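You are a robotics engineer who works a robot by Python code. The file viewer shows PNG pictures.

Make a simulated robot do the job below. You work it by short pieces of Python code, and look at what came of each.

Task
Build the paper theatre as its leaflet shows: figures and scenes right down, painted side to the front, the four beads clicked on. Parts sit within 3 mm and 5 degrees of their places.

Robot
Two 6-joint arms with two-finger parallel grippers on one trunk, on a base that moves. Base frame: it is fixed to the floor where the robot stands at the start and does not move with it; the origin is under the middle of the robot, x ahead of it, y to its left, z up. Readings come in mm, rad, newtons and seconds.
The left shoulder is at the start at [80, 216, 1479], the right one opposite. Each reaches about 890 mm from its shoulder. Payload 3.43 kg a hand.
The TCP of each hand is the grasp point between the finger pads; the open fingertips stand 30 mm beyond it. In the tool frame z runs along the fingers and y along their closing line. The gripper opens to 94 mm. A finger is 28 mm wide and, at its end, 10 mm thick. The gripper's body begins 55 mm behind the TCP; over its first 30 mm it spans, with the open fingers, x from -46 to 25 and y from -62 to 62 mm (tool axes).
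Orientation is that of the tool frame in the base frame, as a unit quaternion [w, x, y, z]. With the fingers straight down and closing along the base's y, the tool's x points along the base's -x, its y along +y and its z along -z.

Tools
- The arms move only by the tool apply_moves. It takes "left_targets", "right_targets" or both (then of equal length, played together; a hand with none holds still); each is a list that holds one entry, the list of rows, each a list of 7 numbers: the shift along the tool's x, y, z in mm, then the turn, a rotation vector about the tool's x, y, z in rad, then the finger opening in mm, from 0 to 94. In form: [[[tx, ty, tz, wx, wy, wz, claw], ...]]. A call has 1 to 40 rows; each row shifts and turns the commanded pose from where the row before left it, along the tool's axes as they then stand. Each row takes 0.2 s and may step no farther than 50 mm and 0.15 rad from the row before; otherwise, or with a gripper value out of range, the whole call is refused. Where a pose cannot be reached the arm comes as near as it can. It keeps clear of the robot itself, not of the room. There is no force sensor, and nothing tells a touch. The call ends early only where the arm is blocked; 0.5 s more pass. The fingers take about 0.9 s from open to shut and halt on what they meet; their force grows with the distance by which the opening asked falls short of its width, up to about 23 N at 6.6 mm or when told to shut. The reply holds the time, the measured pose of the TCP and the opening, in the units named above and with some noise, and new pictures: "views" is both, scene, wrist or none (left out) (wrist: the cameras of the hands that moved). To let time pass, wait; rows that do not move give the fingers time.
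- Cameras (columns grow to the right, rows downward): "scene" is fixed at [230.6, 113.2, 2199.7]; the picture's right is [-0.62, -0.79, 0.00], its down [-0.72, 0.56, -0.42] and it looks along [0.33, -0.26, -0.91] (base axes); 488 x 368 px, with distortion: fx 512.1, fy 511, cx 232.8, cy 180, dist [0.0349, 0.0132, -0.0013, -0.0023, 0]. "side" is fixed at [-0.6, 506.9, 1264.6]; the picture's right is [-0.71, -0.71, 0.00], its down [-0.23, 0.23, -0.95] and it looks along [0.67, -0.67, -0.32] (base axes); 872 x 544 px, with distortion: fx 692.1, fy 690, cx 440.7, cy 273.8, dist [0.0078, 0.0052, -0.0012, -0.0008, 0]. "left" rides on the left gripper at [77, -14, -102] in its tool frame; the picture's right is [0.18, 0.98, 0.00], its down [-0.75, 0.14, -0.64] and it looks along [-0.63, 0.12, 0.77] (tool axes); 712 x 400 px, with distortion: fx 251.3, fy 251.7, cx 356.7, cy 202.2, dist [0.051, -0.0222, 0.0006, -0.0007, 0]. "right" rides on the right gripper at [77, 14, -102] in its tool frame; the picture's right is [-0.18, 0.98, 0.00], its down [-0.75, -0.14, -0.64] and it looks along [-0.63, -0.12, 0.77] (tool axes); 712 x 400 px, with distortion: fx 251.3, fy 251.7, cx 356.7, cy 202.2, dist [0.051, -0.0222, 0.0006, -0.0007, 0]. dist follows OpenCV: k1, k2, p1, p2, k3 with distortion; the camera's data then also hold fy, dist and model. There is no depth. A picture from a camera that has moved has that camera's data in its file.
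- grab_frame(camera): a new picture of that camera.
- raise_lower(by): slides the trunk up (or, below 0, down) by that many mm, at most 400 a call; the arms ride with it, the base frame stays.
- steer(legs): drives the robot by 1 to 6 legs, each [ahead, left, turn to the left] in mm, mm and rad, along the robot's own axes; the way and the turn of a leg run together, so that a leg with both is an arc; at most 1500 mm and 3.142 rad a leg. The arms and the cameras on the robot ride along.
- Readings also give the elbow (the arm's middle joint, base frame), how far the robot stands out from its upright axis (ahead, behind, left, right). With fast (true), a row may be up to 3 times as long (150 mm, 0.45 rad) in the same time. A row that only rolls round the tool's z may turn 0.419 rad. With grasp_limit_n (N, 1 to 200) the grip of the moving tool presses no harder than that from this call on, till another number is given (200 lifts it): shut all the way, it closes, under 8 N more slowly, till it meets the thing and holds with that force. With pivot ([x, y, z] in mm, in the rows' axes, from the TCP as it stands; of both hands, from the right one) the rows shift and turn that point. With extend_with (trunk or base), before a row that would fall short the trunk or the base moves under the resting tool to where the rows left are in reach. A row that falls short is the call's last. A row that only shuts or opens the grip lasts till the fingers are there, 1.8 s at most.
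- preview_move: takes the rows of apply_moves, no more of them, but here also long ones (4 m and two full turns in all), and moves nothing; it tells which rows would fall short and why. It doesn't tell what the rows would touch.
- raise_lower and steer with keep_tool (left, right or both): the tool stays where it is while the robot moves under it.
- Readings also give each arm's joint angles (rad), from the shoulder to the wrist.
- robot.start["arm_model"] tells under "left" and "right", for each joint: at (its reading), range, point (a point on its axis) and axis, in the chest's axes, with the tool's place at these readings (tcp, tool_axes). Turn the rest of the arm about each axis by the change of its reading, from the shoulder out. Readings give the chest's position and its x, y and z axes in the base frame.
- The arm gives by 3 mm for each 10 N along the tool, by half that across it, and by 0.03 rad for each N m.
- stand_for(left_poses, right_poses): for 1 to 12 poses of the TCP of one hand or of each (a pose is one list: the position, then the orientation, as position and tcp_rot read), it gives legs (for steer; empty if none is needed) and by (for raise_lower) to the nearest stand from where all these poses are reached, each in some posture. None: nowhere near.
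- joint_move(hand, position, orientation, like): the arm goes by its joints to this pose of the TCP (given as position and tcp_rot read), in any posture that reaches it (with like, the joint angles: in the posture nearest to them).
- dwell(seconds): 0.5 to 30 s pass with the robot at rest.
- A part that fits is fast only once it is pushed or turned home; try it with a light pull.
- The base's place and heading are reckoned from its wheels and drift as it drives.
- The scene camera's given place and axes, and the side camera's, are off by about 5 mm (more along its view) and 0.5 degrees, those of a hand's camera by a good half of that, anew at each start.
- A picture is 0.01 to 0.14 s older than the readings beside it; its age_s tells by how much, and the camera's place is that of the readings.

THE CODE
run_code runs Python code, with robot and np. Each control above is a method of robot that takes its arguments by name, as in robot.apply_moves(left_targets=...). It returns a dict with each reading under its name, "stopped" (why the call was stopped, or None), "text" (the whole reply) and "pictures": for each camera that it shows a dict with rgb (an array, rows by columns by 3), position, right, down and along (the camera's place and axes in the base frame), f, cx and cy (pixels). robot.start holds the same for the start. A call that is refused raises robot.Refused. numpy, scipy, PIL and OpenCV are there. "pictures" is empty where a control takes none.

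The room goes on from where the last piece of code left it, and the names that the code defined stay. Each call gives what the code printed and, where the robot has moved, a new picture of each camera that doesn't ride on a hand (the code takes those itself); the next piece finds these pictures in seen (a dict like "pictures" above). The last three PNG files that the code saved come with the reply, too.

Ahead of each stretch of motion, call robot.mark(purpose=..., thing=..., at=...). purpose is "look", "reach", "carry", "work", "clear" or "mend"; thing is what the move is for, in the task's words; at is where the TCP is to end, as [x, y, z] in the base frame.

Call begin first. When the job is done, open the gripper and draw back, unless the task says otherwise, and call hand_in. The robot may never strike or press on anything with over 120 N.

Request:
begin()

```text
The code runs in /workdir/runs/start0.
time_s: 0.0
left_position: [657.5, 47.6, 1154.8]
left_tcp_rot: [0.0, -0.001, 1.0, 0.0]
left_finger_gap: 93.9
left_joint angles: [-0.281, 0.843, 0.0, 1.141, 0.002, -1.986, 0.284]
left_elbow: [364.0, 131.0, 1267.1]
right_position: [392.4, -500.6, 1023.9]
right_tcp_rot: [0.001, 0.0, 1.0, 0.0]
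right_finger_gap: 94.0
right_joint angles: [0.738, 0.227, 0.0, 1.765, 0.0, -1.99, -0.738]
right_elbow: [165.3, -293.5, 1133.8]
trunk travel left (down, up): [-810.0, 30.0]
robot x, y, heading: [1.3, 2.2, 0.003]
stands out: [706.0, 332.0, 304.0, 562.0]
chest position: [1.1, -0.9, 1479.4]
chest axes: [[1.0, 0.0, -0.0003], [0.0, 1.0, 0.0001], [0.0003, -0.0001, 1.0]]
at 0 s; pictures: scene, side
```

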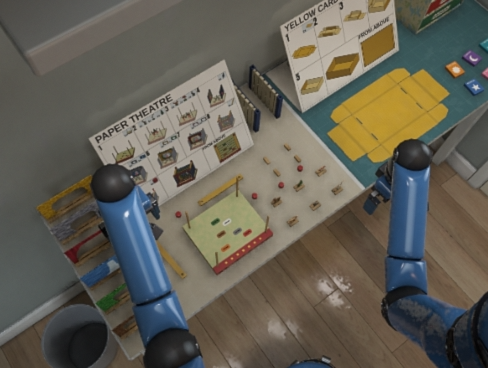

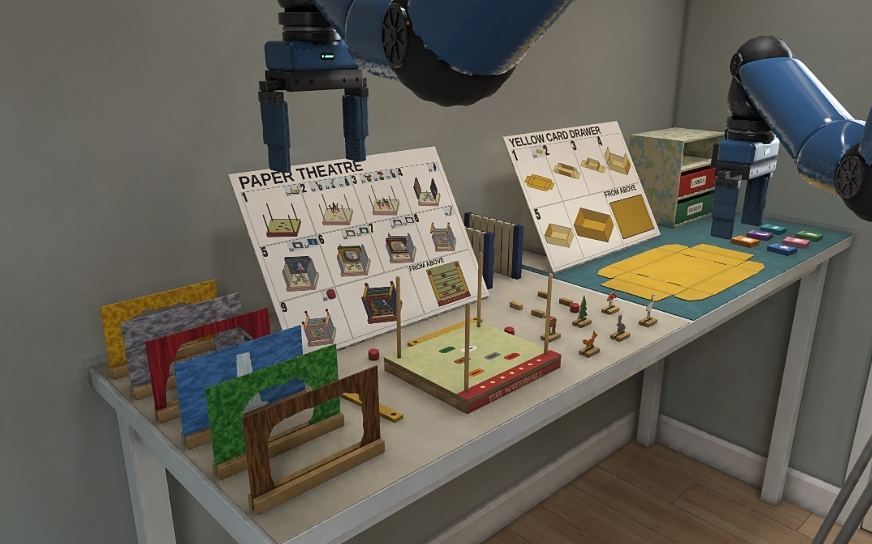

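```python
import numpy as np, cv2, os
from PIL import Image
print(os.getcwd())
print(robot.start.keys())
print(robot.start['arm_model'])
P={}
for c in ['scene','side','left','right']:
    r=robot.grab_frame(camera=c)
    p=r['pictures'][c]; P[c]=p
    print(c,{k:v for k,v in p.items() if k!='rgb'})
def save(rgb,name,s=1,box=None):
    im=Image.fromarray(np.asarray(rgb).astype(np.uint8))
    if box: im=im.crop(box)
    if s!=1: im=im.resize((int(im.width*s),int(im.height*s)),Image.LANCZOS)
    im.save(name)
save(P['left']['rgb'],'left.png',2)
save(P['right']['rgb'],'right.png',2)
save(P['side']['rgb'],'side.png',4,(220,130,500,360))
```

```text
/workdir/runs/start0
dict_keys(['stopped', 'text', 'time_s', 'left_position', 'left_tcp_rot', 'left_finger_gap', 'left_joint angles', 'left_elbow', 'right_position', 'right_tcp_rot', 'right_finger_gap', 'right_joint angles', 'right_elbow', 'trunk travel left (down, up)', 'robot x, y, heading', 'stands out', 'chest position', 'chest axes', 'pictures', 'arm_model'])
{'left': {'at': [-0.28187, 0.84352, 0.0, 1.14214, 0.00105, -1.98566, 0.28484], 'range': [[-1.8675, 1.8675], [-1.15192, 2.16421], [0.0, 0.0], [0.03491, 2.56563], [-2.86234, 2.86234], [-2.00713, 2.00713], [-3.00197, 3.00197]], 'point': [[79.6, 215.8, 102.1], [79.6, 215.8, 0.2], [157.7, 193.2, -72.1], [363.4, 133.6, -213.0], [467.0, 103.6, -205.9], [656.8, 48.7, -118.8], [656.8, 48.6, -188.8]], 'axis': [[-0.0003, 0.0001, 1.0], [-0.2781, -0.9606, 0.0], [0.0, 0.0, 0.0], [-0.2781, -0.9606, 0.0], [-0.8789, 0.2544, -0.4034], [-0.2785, -0.9604, 0.001], [-0.0001, 0.001, 1.0]], 'slides': [False, False, False, False, False, False, False], 'tcp': [656.8, 48.5, -323.8], 'tool_axes': [[-1.0, -0.0026, -0.0001], [-0.0026, 1.0, -0.001], [0.0001, -0.001, -1.0]]}, 'right': {'at': [0.73827,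 0.22637, 0.0, 1.76383, 0.0, -1.9902, -0.73827], 'range': [[-1.8675, 1.8675], [-1.15192, 2.16421], [0.0, 0.0], [0.03491, 2.56563], [-2.86234, 2.86234], [-2.00713, 2.00713], [-3.00197, 3.00197]], 'point': [[79.6, -215.5, 102.1], [79.6, -215.5, 0.3], [97.7, -231.9, -105.7], [166.6, -294.5, -344.6], [246.4, -367.1, -337.0], [392.2, -499.9, -249.0], [392.2, -499.9, -319.0]], 'axis': [[0.0003, -0.0001, -1.0], [-0.673, -0.7397, -0.0001], [0.0, 0.0, 0.0], [-0.673, -0.7397, -0.0001], [0.6754, -0.6146, 0.4075], [-0.673, -0.7396, -0.0001], [0.0002, -0.0001, -1.0]], 'slides': [False, False, False, False, False, False, False], 'tcp': [392.2, -499.9, -454.0], 'tool_axes': [[-1.0, 0.0, -0.0002], [0.0, 1.0, -0.0001], [0.0002, -0.0001, -1.0]]}}
scene {'position': array([ 230.6,  113.2, 2199.7]), 'right': array([-0.6154, -0.7882,  0.    ]), 'down': array([-0.7163,  0.5592, -0.4174]), 'along': array([ 0.329 , -0.2569, -0.9087]), 'f': 512.1, 'cx': 232.8, 'cy': 180.0, 'fy': 511.0, 'dist': array([ 0.0349,  0.0132, -0.0013, -0.0023,  0.    ]), 'model': 'radial', 'age_s': 0.096}
side {'position': array([-6.0000e-01,  5.0690e+02,  1.2646e+03]), 'right': array([-0.7053, -0.7089,  0.    ]), 'down': array([-0.2284,  0.2273, -0.9467]), 'along': array([ 0.6711, -0.6677, -0.3222]), 'f': 692.1, 'cx': 440.7, 'cy': 273.8, 'fy': 690.0, 'dist': array([ 0.0078,  0.0052, -0.0012, -0.0008,  0.    ]), 'model': 'radial', 'age_s': 0.045}
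left {'position': array([ 581. ,   33.8, 1255.6]), 'right': array([-1.875e-01,  9.822e-01,  1.000e-04]), 'down': array([0.7539, 0.1438, 0.641 ]), 'along': array([ 0.6297,  0.1203, -0.7675]), 'f': 251.3, 'cx': 356.7, 'cy': 202.2, 'fy': 251.7, 'dist': array([ 0.051 , -0.0222,  0.0006, -0.0007,  0.    ]), 'model': 'radial', 'age_s': 0.036}
right {'position': array([ 315.1, -485. , 1125. ]), 'right': array([ 1.837e-01,  9.830e-01, -1.000e-04]), 'down': array([ 0.7536, -0.1408,  0.642 ]), 'along': array([ 0.6311, -0.118 , -0.7667]), 'f': 251.3, 'cx': 356.7, 'cy': 202.2, 'fy': 251.7, 'dist': array([ 0.051 , -0.0222,  0.0006, -0.0007,  0.    ]), 'model': 'radial', 'age_s': 0.013}
at 0 s; pictures: left.png, right.png, side.png
```

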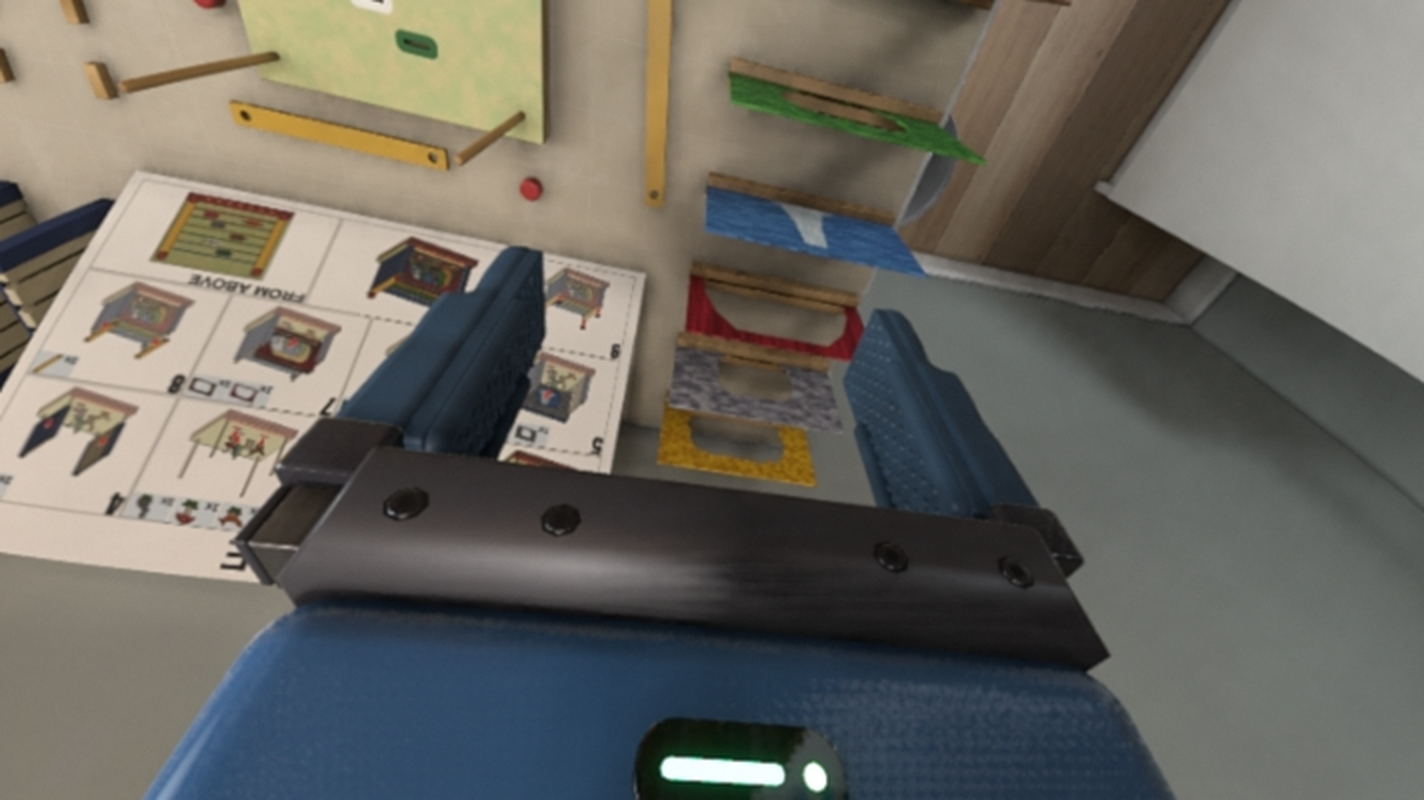

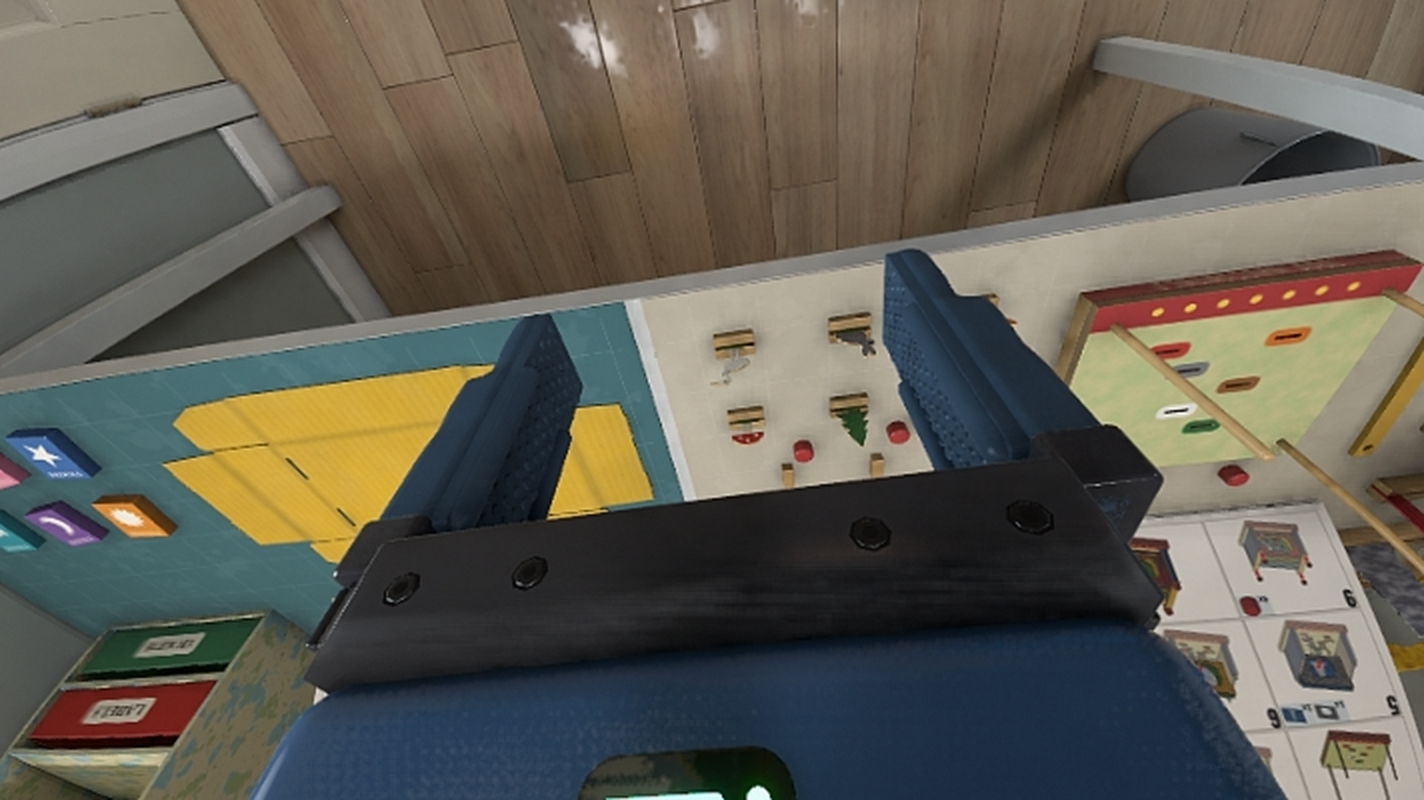

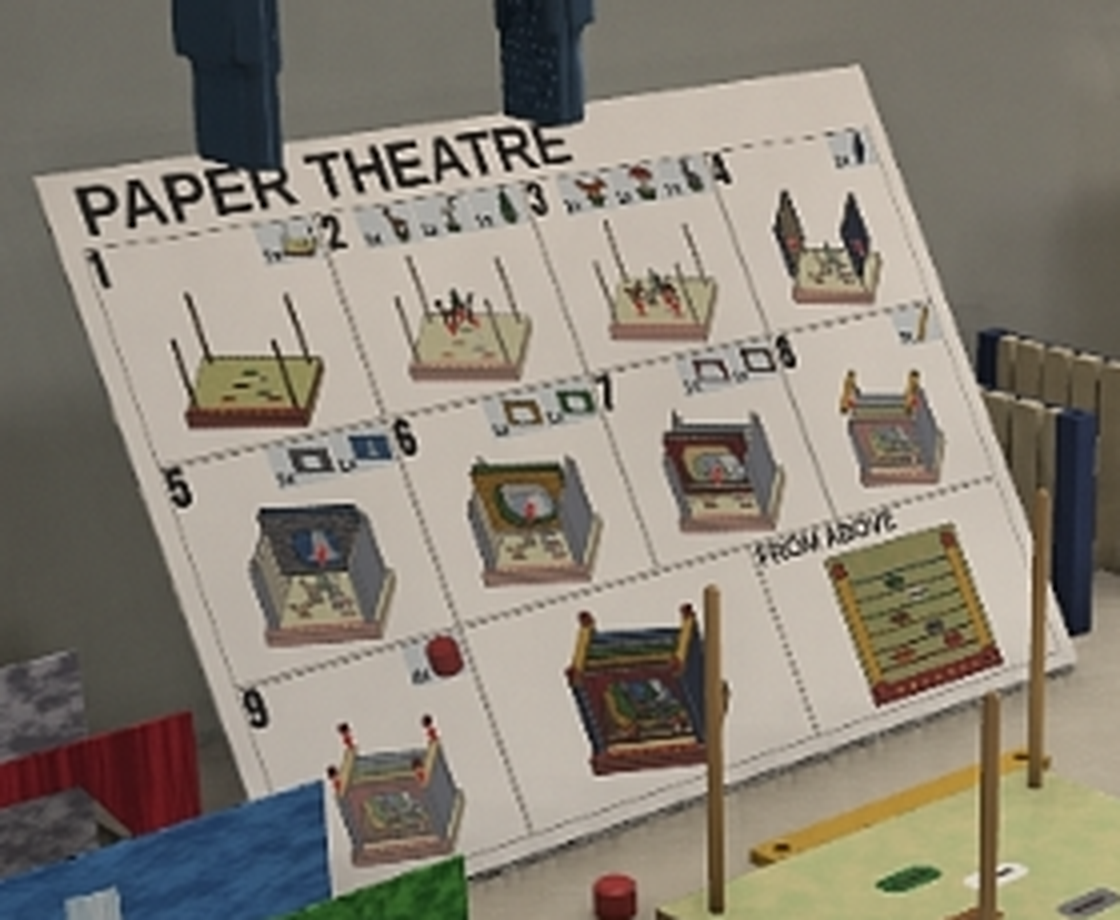

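```python
def avg(c,n=6):
    acc=[]
    for i in range(n):
        p=robot.grab_frame(camera=c)['pictures'][c]
        acc.append(np.asarray(p['rgb']).astype(float))
    p=dict(p); p['rgb']=np.mean(acc,0)
    return p
S0=avg('side',10); C0=avg('scene',10); L0=avg('left',8); R0=avg('right',8)
save(S0['rgb'],'a.png',4,(340,200,690,440))
save(S0['rgb'],'b.png',4,(80,260,420,530))
save(C0['rgb'],'c.png',4,(20,40,380,360))
```

```text
at 0 s; pictures: a.png, b.png, c.png
```

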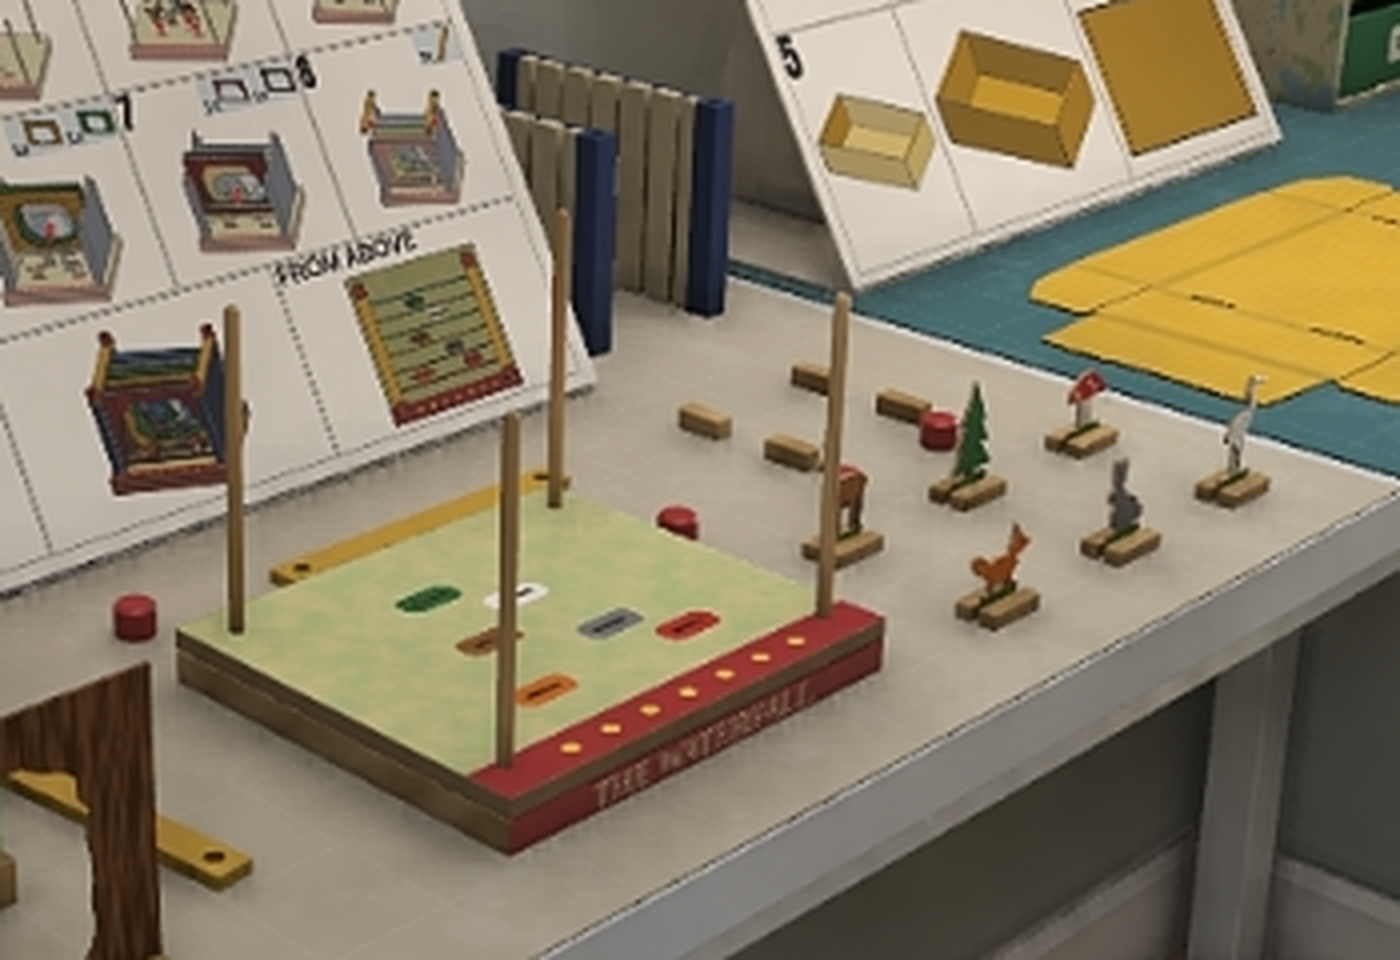

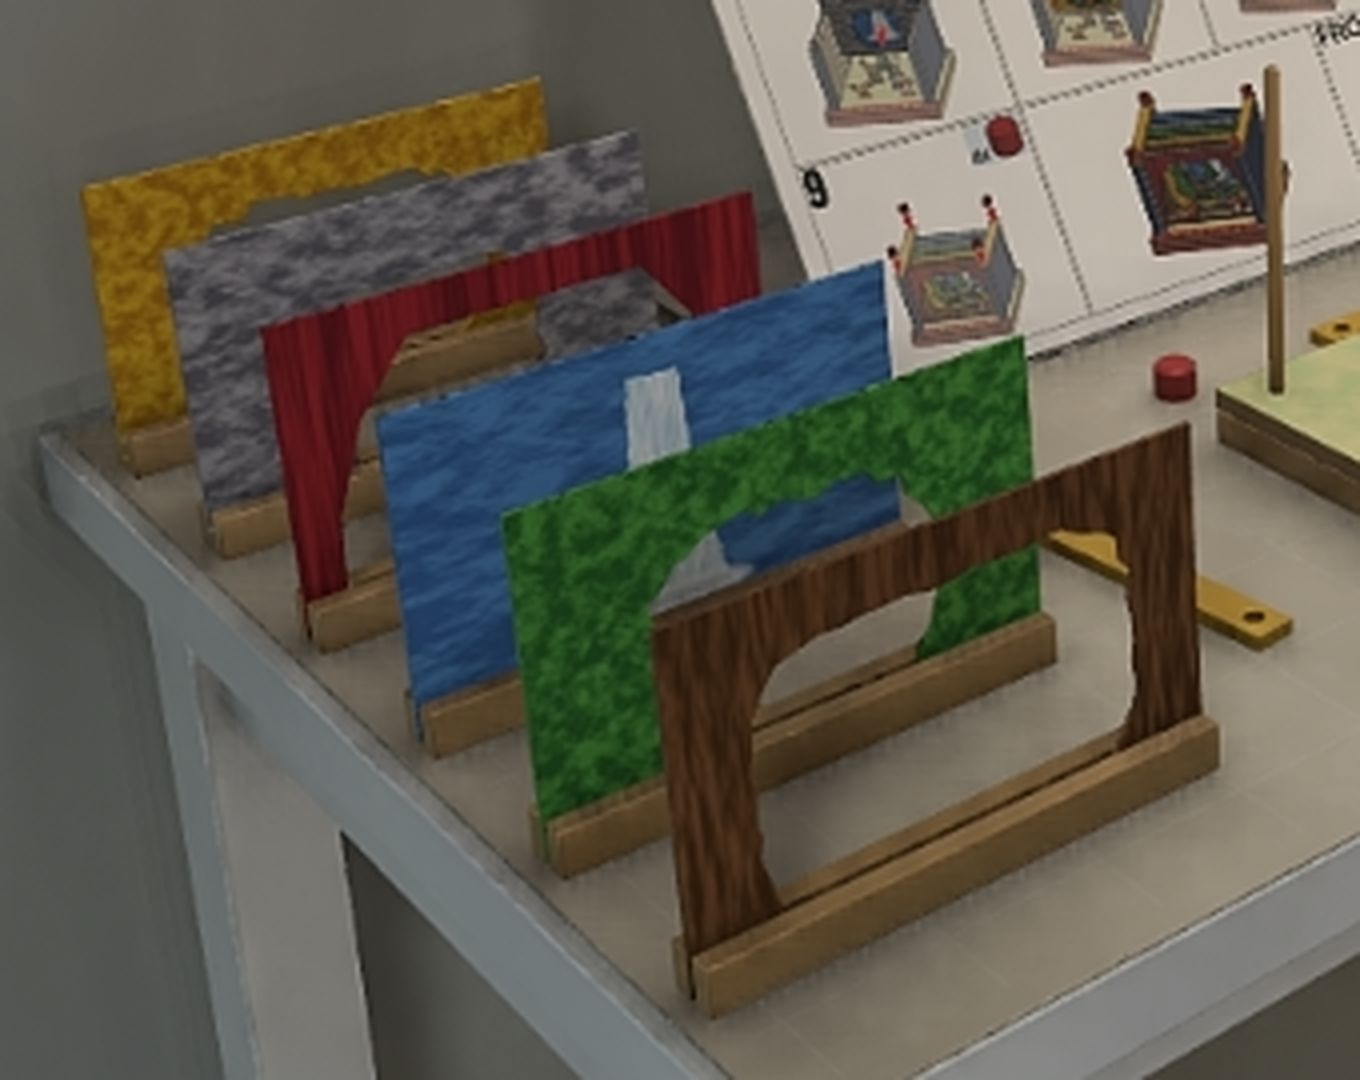

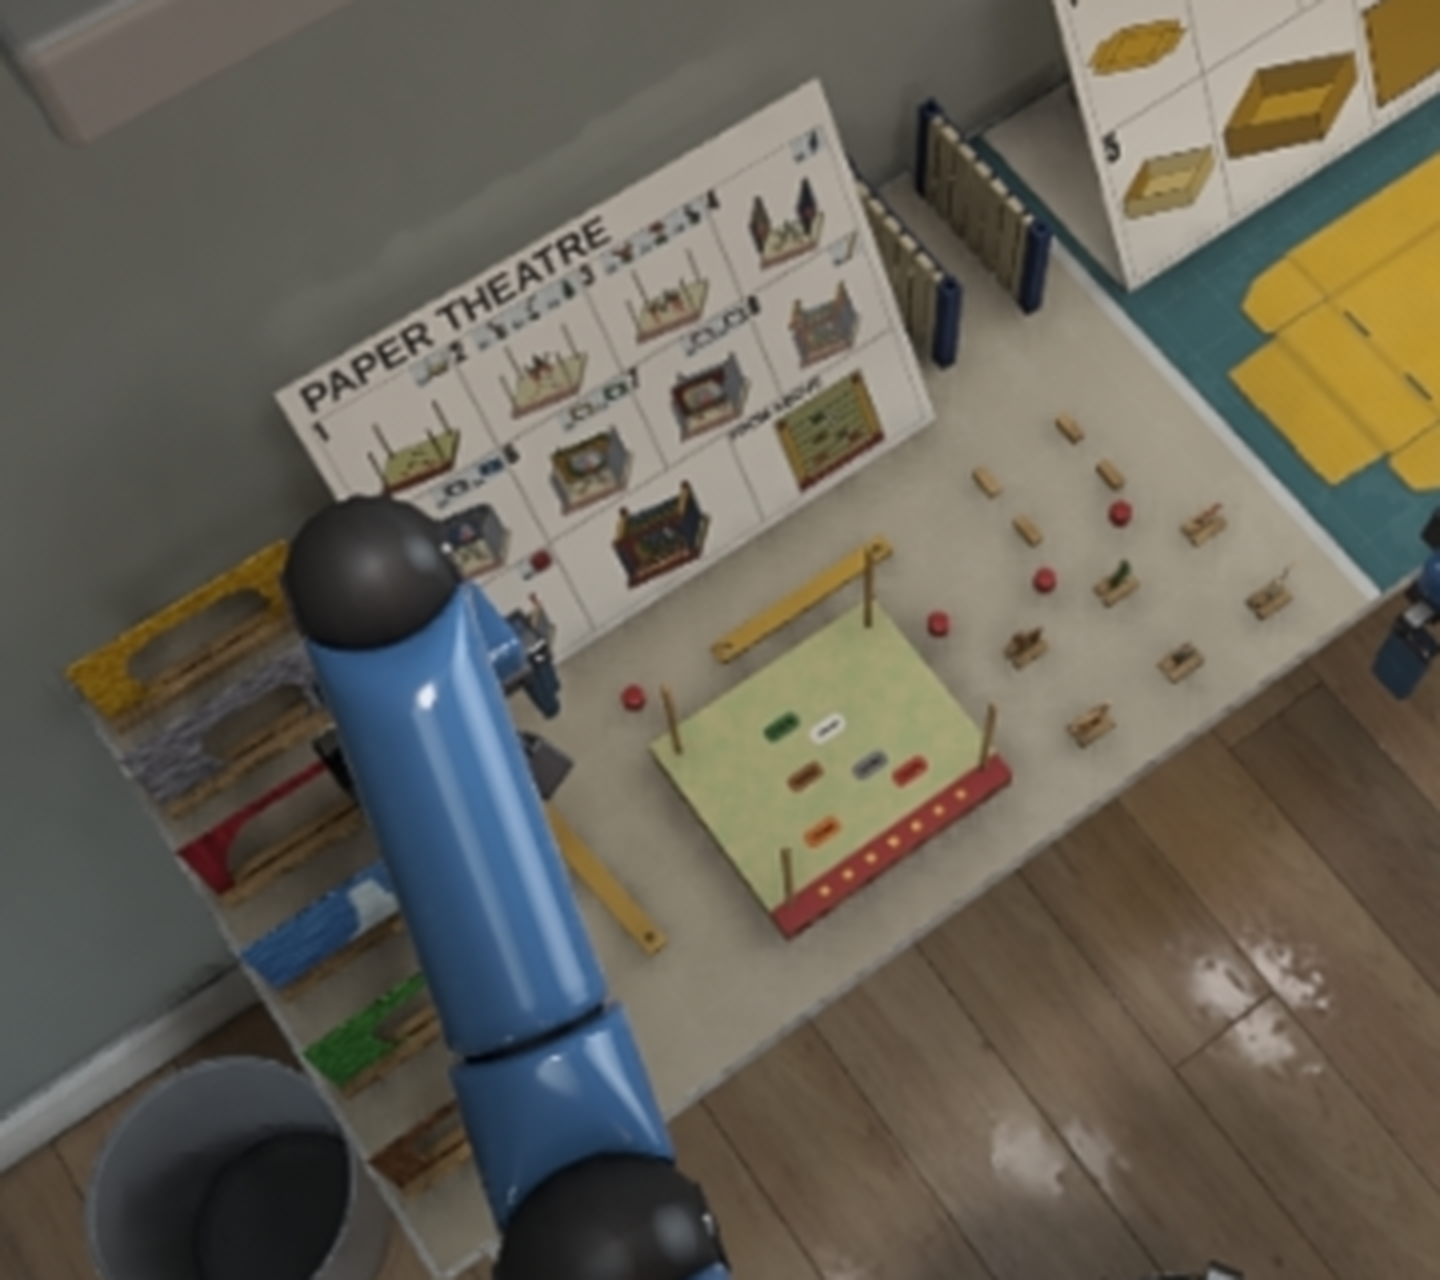

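```python
from scipy.spatial.transform import Rotation as Rot
from scipy.optimize import least_squares
def K_of(p): return np.array([[p['f'],0,p['cx']],[0,p['fy'],p['cy']],[0,0,1.]])
def Rc_of(p):
    M=np.array([p['right'],p['down'],p['along']],float)
    U,_,Vt=np.linalg.svd(M); return U@Vt
def proj(p,X):
    X=np.atleast_2d(np.array(X,float))
    Y=(X-p['position'])@Rc_of(p).T
    x=Y[:,0]/Y[:,2]; y=Y[:,1]/Y[:,2]
    k1,k2,p1,p2,k3=p['dist']; r2=x*x+y*y; q=1+k1*r2+k2*r2**2+k3*r2**3
    xd=x*q+2*p1*x*y+p2*(r2+2*x*x); yd=y*q+p1*(r2+2*y*y)+2*p2*x*y
    return np.stack([p['f']*xd+p['cx'],p['fy']*yd+p['cy']],1)
def ray(p,uv):
    n=cv2.undistortPointsIter(np.array(uv,float).reshape(-1,1,2),K_of(p),np.array(p['dist'],float),None,None,(cv2.TERM_CRITERIA_COUNT|cv2.TERM_CRITERIA_EPS,100,1e-10)).reshape(2)
    d=Rc_of(p).T@np.array([n[0],n[1],1.]); return d/np.linalg.norm(d)
def onplane(p,uv,val,ax=2):
    d=ray(p,uv); t=(val-p['position'][ax])/d[ax]; return p['position']+t*d
def tri(obs):
    A=np.zeros((3,3)); b=np.zeros(3)
    for p,uv in obs:
        d=ray(p,uv); M=np.eye(3)-np.outer(d,d); A+=M; b+=M@p['position']
    X=np.linalg.solve(A,b)
    r=least_squares(lambda X:np.concatenate([proj(p,X)[0]-np.array(uv) for p,uv in obs]),X)
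    return r.x,r.fun
np.set_printoptions(precision=1,suppress=True,linewidth=160)
def z2(u,v,s,x0=0,y0=0): return ((u+.5)/s-.5+x0,(v+.5)/s-.5+y0)
A=lambda u,v:z2(u,v,4,340,200); B=lambda u,v:z2(u,v,4,80,260); C=lambda u,v:z2(u,v,4,20,40); D=lambda u,v:z2(u,v,2)
pts={
'slot green':[(S0,A(428,598)),(C0,C(781,727)),(L0,D(417,44)),(R0,D(1199,426))],
'slot white':[(S0,A(517,596)),(C0,C(827,728)),(R0,D(1176,411))],
'slot brown':[(S0,A(489,641)),(C0,C(805,777)),(R0,D(1238,385))],
'slot grey':[(S0,A(610,623)),(C0,C(870,765)),(R0,D(1188,370))],
'slot red':[(S0,A(688,625)),(C0,C(909,771)),(R0,D(1168,351))],
'slot orange':[(S0,A(546,690)),(C0,C(822,831)),(R0,D(1288,336))],
'post BL top':[(S0,A(232,308)),(C0,C(666,689)),(L0,D(460,160))],
'post BL bot':[(S0,A(237,630)),(C0,C(679,752)),(L0,D(521,117))],
'post BR top':[(S0,A(563,209)),(C0,C(869,553)),(L0,D(124,87))],
'post BR bot':[(S0,A(555,505)),(C0,C(868,626)),(L0,D(277,56))],
'post FL top':[(S0,A(512,415)),(C0,C(786,850))],
'post FL bot':[(S0,A(505,765)),(C0,C(788,899)),(R0,D(1386,293))],
'post FR top':[(S0,A(843,296)),(C0,C(992,707)),(R0,D(1272,455))],
'post FR bot':[(S0,A(824,615)),(C0,C(985,768)),(R0,D(1116,329))],
'bead1':[(S0,A(135,605)),(C0,C(633,696)),(L0,D(530,190))],
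'bead2':[(S0,A(678,516)),(C0,C(938,622))],
'bead4':[(S0,A(938,420)),(C0,C(1121,511)),(R0,D(802,452))],
'rail1 hole a':[(S0,A(302,568)),(C0,C(724,652)),(L0,D(432,157))],
'rail1 hole b':[(S0,A(545,477)),(C0,C(876,549)),(L0,D(245,116))],
'rail2 hole a':[(S0,A(214,857)),(C0,C(650,937))],
'blk1':[(S0,A(705,415)),(C0,C(987,481))],
'blk2':[(S0,A(792,447)),(C0,C(1028,529))],
'blk3':[(S0,A(815,372)),(C0,C(1069,428))],
'blk4':[(S0,A(904,399)),(C0,C(1110,472))],
'wall1 top front':[(S0,A(597,133)),(C0,C(949,285))],
'wall2 top front':[(S0,A(714,102)),(C0,C(1040,230))],
'wall2 top back':[(S0,A(513,52)),(C0,C(930,106))],
'wall2 bot front':[(S0,A(708,312)),(C0,C(1030,308))],
'tree top':[(S0,A(976,383)),(C0,C(1128,562)),(R0,D(862,444))],
'squirrel stand':[(S0,A(997,600)),(C0,C(1091,725))],
'rabbit stand':[(S0,A(1121,540)),(C0,C(1181,661)),(R0,D(850,328))],
'heron stand':[(S0,A(1233,484)),(C0,C(1270,598)),(R0,D(733,345))],
'mush stand':[(S0,A(1081,434)),(C0,C(1204,527)),(R0,D(745,419))],
'tree stand':[(S0,A(967,487)),(C0,C(1116,588)),(R0,D(849,405))],
'deer stand':[(S0,A(843,542)),(C0,C(1026,652))],
'yellow TL':[(S0,B(82,187)),(C0,C(68,672)),(L0,D(816,486))],
'yellow TR':[(S0,B(541,76)),(L0,D(658,464))],
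'blue TL':[(S0,B(378,413)),(C0,C(243,958)),(L0,D(924,274))],
'blue TR':[(S0,B(884,260)),(L0,D(705,233))],
'green TL':[(S0,B(501,513)),(C0,C(304,1052)),(L0,D(986,162))],
'green TR':[(S0,B(1023,335)),(L0,D(730,101))],
'brown TL':[(S0,B(653,623)),(C0,C(371,1162))],
}
for k,o in pts.items():
    X,e=tri(o); print(k,X,e)
```

```text
slot green [ 655.7 -159.1  825.5] [ 0.3  1.5  1.4 -0.4 -0.1  0.2  0.6  1.4]
slot white [ 634.2 -183.6  826.1] [-0.1  1.1  1.4 -0.2  0.4  1.1]
slot brown [ 615.3 -148.9  826. ] [ 0.1  1.2  1.2 -0.3  0.4  1.2]
slot grey [ 593.7 -190.2  826.3] [ 0.2  1.2  1.2 -0.1  0.4  1.3]
slot red [ 573.4 -209.8  825.9] [ 0.1  1.2  1.4 -0.3  0.5  1.2]
slot orange [ 575.  -134.7  826.1] [-0.1  1.1  1.7  0.1  0.4  1.3]
post BL top [683.3 -88.9 952.5] [-0.3 -0.1  0.8  0.   0.1  0. ]
post BL bot [685.6 -90.4 828.3] [-0.1 -0.1  1.1 -0.8  0.7 -0.1]
post BR top [ 679.5 -251.9  952.5] [-1.8  1.   0.2  0.2 -0.8 -0.2]
post BR bot [ 679.9 -252.4  829.6] [-1.1  0.3  0.2 -0.4 -0.4 -0.5]
post FL top [548.1 -85.4 950.9] [-0.6 -0.1  1.2  0.3]
post FL bot [549.8 -86.6 825.7] [-0.4  0.7  1.9  0.5  0.2  0.9]
post FR top [ 542.6 -251.1  948.8] [ 0.1  2.   1.7 -0.   0.3  1.3]
post FR bot [ 544.5 -252.1  826.9] [-0.1  0.3  0.5 -0.7  0.2 -0.1]
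bead1 [740.9 -88.9 820.2] [ 0.3 -0.1  1.1  0.1  0.6  0.5]
bead2 [ 651.5 -297.   820.5] [-0.4 -0.   0.6  0.2]
bead4 [ 640.5 -466.1  815.5] [ 0.8  1.6  0.8 -0.6  0.8  1.6]
rail1 hole a [ 731.5 -164.7  814.6] [-0.1 -0.3  1.6 -0.8  0.9 -0.1]
rail1 hole b [ 729.4 -300.5  813. ] [-1.3  0.3  0.6 -0.2 -0.4 -0.5]
rail2 hole a [592.1   3.4 812.1] [-0.5 -0.1  1.1  0.2]
blk1 [ 720.9 -399.6  817.1] [-0.2 -0.   0.3  0.1]
blk2 [ 671.3 -398.3  816.1] [-0.1 -0.   0.2  0.1]
blk3 [ 718.1 -476.9  818. ] [ 0.1  0.  -0.1 -0. ]
blk4 [ 669.2 -477.6  817.6] [-0.2 -0.   0.3  0.1]
wall1 top front [ 826.3 -442.8  918.6] [-0.2 -0.   0.4  0.1]
wall2 top front [ 822.5 -525.6  918.9] [-0. -0.  0.  0.]
wall2 top back [ 961.3 -531.2  919. ] [ 0.2  0.  -0.4 -0.1]
wall2 bot front [ 821.8 -526.3  810. ] [ 0.  0. -0. -0.]
tree top [ 595.6 -424.5  856.7] [ 0.9  1.3  0.1 -0.7  0.5  1.1]
squirrel stand [ 524.1 -334.7  812.9] [-0.2 -0.   0.4  0.1]
rabbit stand [ 522.6 -422.8  809.7] [ 0.2  0.7  0.9 -0.6  0.5  0.6]
heron stand [ 520.6 -508.2  810. ] [ 0.3  0.5  0.7 -0.8  0.5  0.3]
mush stand [ 595.  -509.5  810.8] [ 0.6  0.9  0.7 -1.2  0.8  0.5]
tree stand [ 597.  -424.1  809.7] [ 0.5  1.1  0.8 -0.8  0.7  0.8]
deer stand [ 596.  -333.6  815. ] [-0.2 -0.   0.3  0.1]
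yellow TL [952.6 213.1 915.1] [0.9 1.1 0.4 0.2 0.9 2.3]
yellow TR [943.5  48.9 918.2] [0.7 0.5 0.6 1. ]
blue TL [715.4 218.4 913.7] [ 1.6  1.4  1.4 -1.1  2.2  2.6]
blue TR [711.8  52.8 914. ] [0.2 0.1 0.1 0.2]
green TL [638.4 220.9 912.8] [1.4 0.8 1.5 0.2 1.5 2.3]
green TR [633.7  54.4 913.2] [1.1 0.1 0.7 0.7]
brown TL [557.1 224.4 916. ] [-0.4 -0.1  0.9  0. ]
at 0 s; pictures: none, as the robot has not moved
```

```python
SL=lambda u,v:z2(u,v,4,220,130)
lc={'TL':[(S0,SL(34,177)),(C0,C(275,396))],'TR':[(S0,SL(860,65)),(C0,C(819,78))],'BR':[(S0,SL(1075,665)),(C0,C(935,416)),(L0,D(137,170))]}
LC={k:tri(o) for k,o in lc.items()}; print(LC)
def warp(p,O,ex,ey,w,h,s,interp=cv2.INTER_CUBIC):
    us,vs=np.meshgrid((np.arange(int(w*s))+.5)/s,(np.arange(int(h*s))+.5)/s)
    X=np.array(O,float)+us.reshape(-1,1)*np.array(ex,float)+vs.reshape(-1,1)*np.array(ey,float)
    uv=proj(p,X).astype(np.float32)
    Y=(X-p['position'])@Rc_of(p).T
    bad=(Y[:,2]<1)|((Y[:,0]**2+Y[:,1]**2)/np.maximum(Y[:,2],1e-3)**2>2.9)
    uv[bad]=-100
    return np.clip(cv2.remap(np.asarray(p['rgb']).astype(np.float32),uv[:,0].reshape(us.shape),uv[:,1].reshape(us.shape),interp),0,255)
O=LC['TL'][0]; ex=LC['TR'][0]-O; Wl=np.linalg.norm(ex); ex/=Wl; ey=LC['BR'][0]-LC['TR'][0]; Hl=np.linalg.norm(ey); ey/=Hl
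print(O,ex,ey,Wl,Hl)
save(warp(S0,O,ex,ey,Wl,Hl,3.5,cv2.INTER_LANCZOS4),'a.png')
save(warp(L0,O,ex,ey,Wl,Hl,3.5,cv2.INTER_LANCZOS4),'b.png')
save(warp(R0,O,ex,ey,Wl,Hl,3.5,cv2.INTER_LANCZOS4),'c.png')
```

```text
{'TL': (array([ 949.9,    8.3, 1073.2]), array([-0.3, -0. ,  0.5, -0. ])), 'TR': (array([ 936.6, -409.5, 1073.3]), array([-0., -0.,  0.,  0.])), 'BR': (array([ 790. , -404.1,  811. ]), array([-0.2,  0.4, -0. ,  0.7, -0.4,  0.4]))}
[ 949.9    8.3 1073.2] [-0. -1.  0.] [-0.5  0.  -0.9] 417.92112508638746 300.57582062520555
at 0 s; pictures: a.png, b.png, c.png
```

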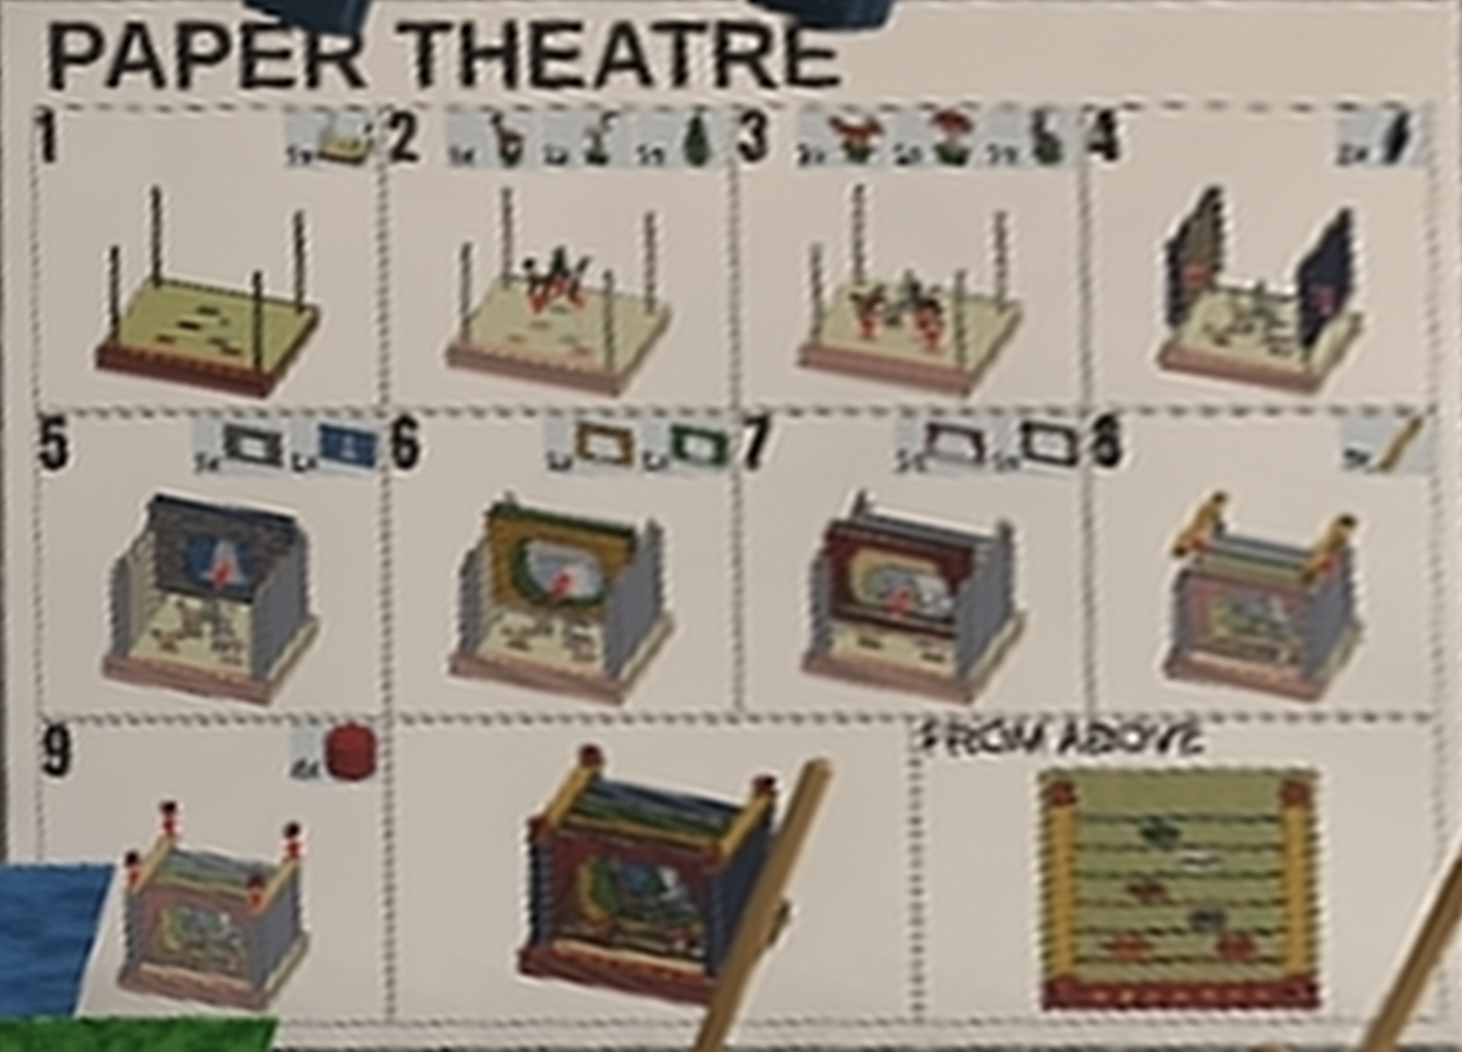

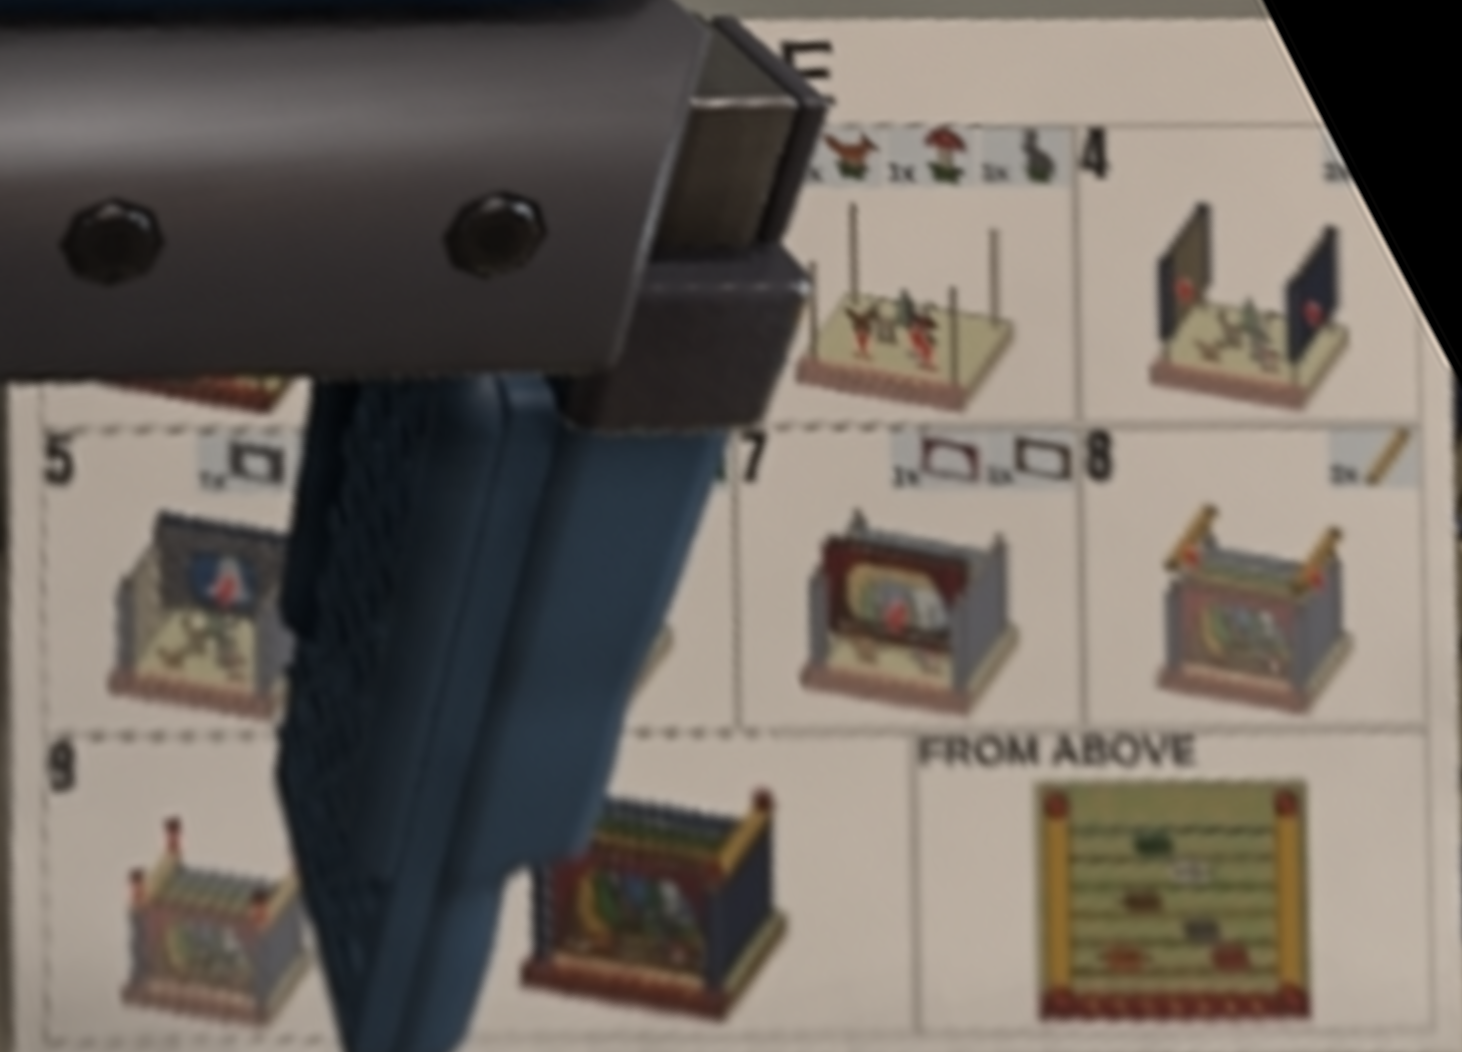

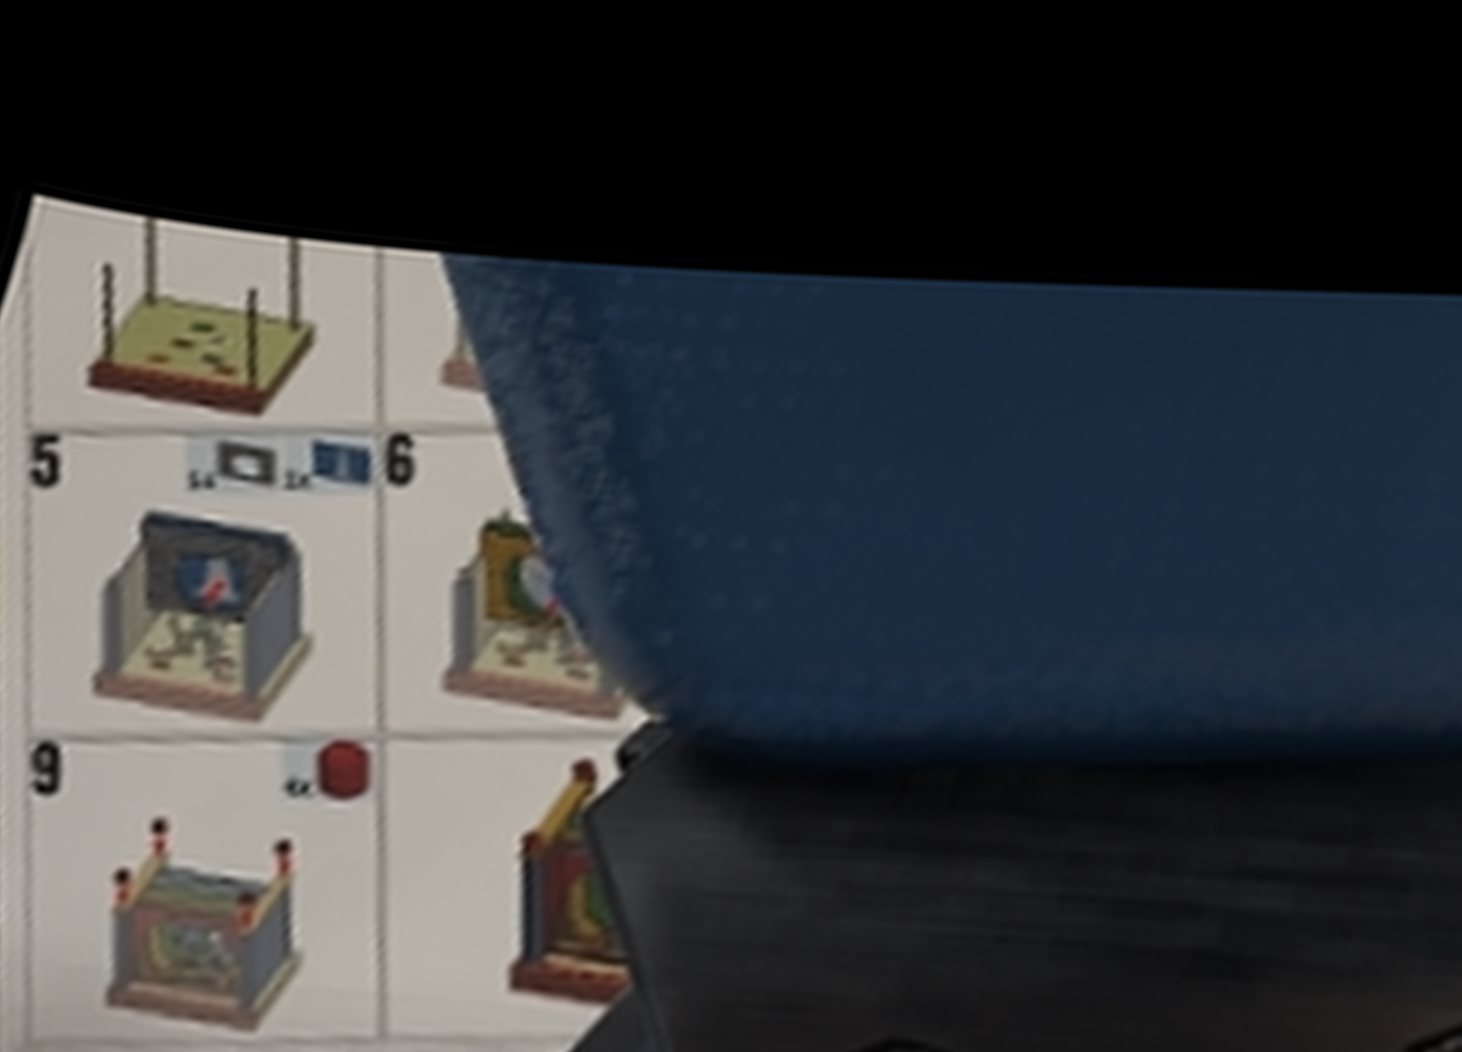

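```python
save(S0['rgb'],'a.png',6,(230,0,410,190))
save(S0['rgb'],'b.png',5,(680,20,872,260))
save(C0['rgb'],'c.png',5,(260,120,488,368))
print(robot.start['text'])
r=robot.grab_frame(camera='right'); print(r.keys()); print(r['text'])
```

```text
time_s: 0.0
left_position: [657.5, 47.6, 1154.8]
left_tcp_rot: [0.0, -0.001, 1.0, 0.0]
left_finger_gap: 93.9
left_joint angles: [-0.281, 0.843, 0.0, 1.141, 0.002, -1.986, 0.284]
left_elbow: [364.0, 131.0, 1267.1]
right_position: [392.4, -500.6, 1023.9]
right_tcp_rot: [0.001, 0.0, 1.0, 0.0]
right_finger_gap: 94.0
right_joint angles: [0.738, 0.227, 0.0, 1.765, 0.0, -1.99, -0.738]
right_elbow: [165.3, -293.5, 1133.8]
trunk travel left (down, up): [-810.0, 30.0]
robot x, y, heading: [1.3, 2.2, 0.003]
stands out: [706.0, 332.0, 304.0, 562.0]
chest position: [1.1, -0.9, 1479.4]
chest axes: [[1.0, 0.0, -0.0003], [0.0, 1.0, 0.0001], [0.0003, -0.0001, 1.0]]
dict_keys(['stopped', 'text', 'taken', 'pictures'])
taken
at 0 s; pictures: a.png, b.png, c.png
```

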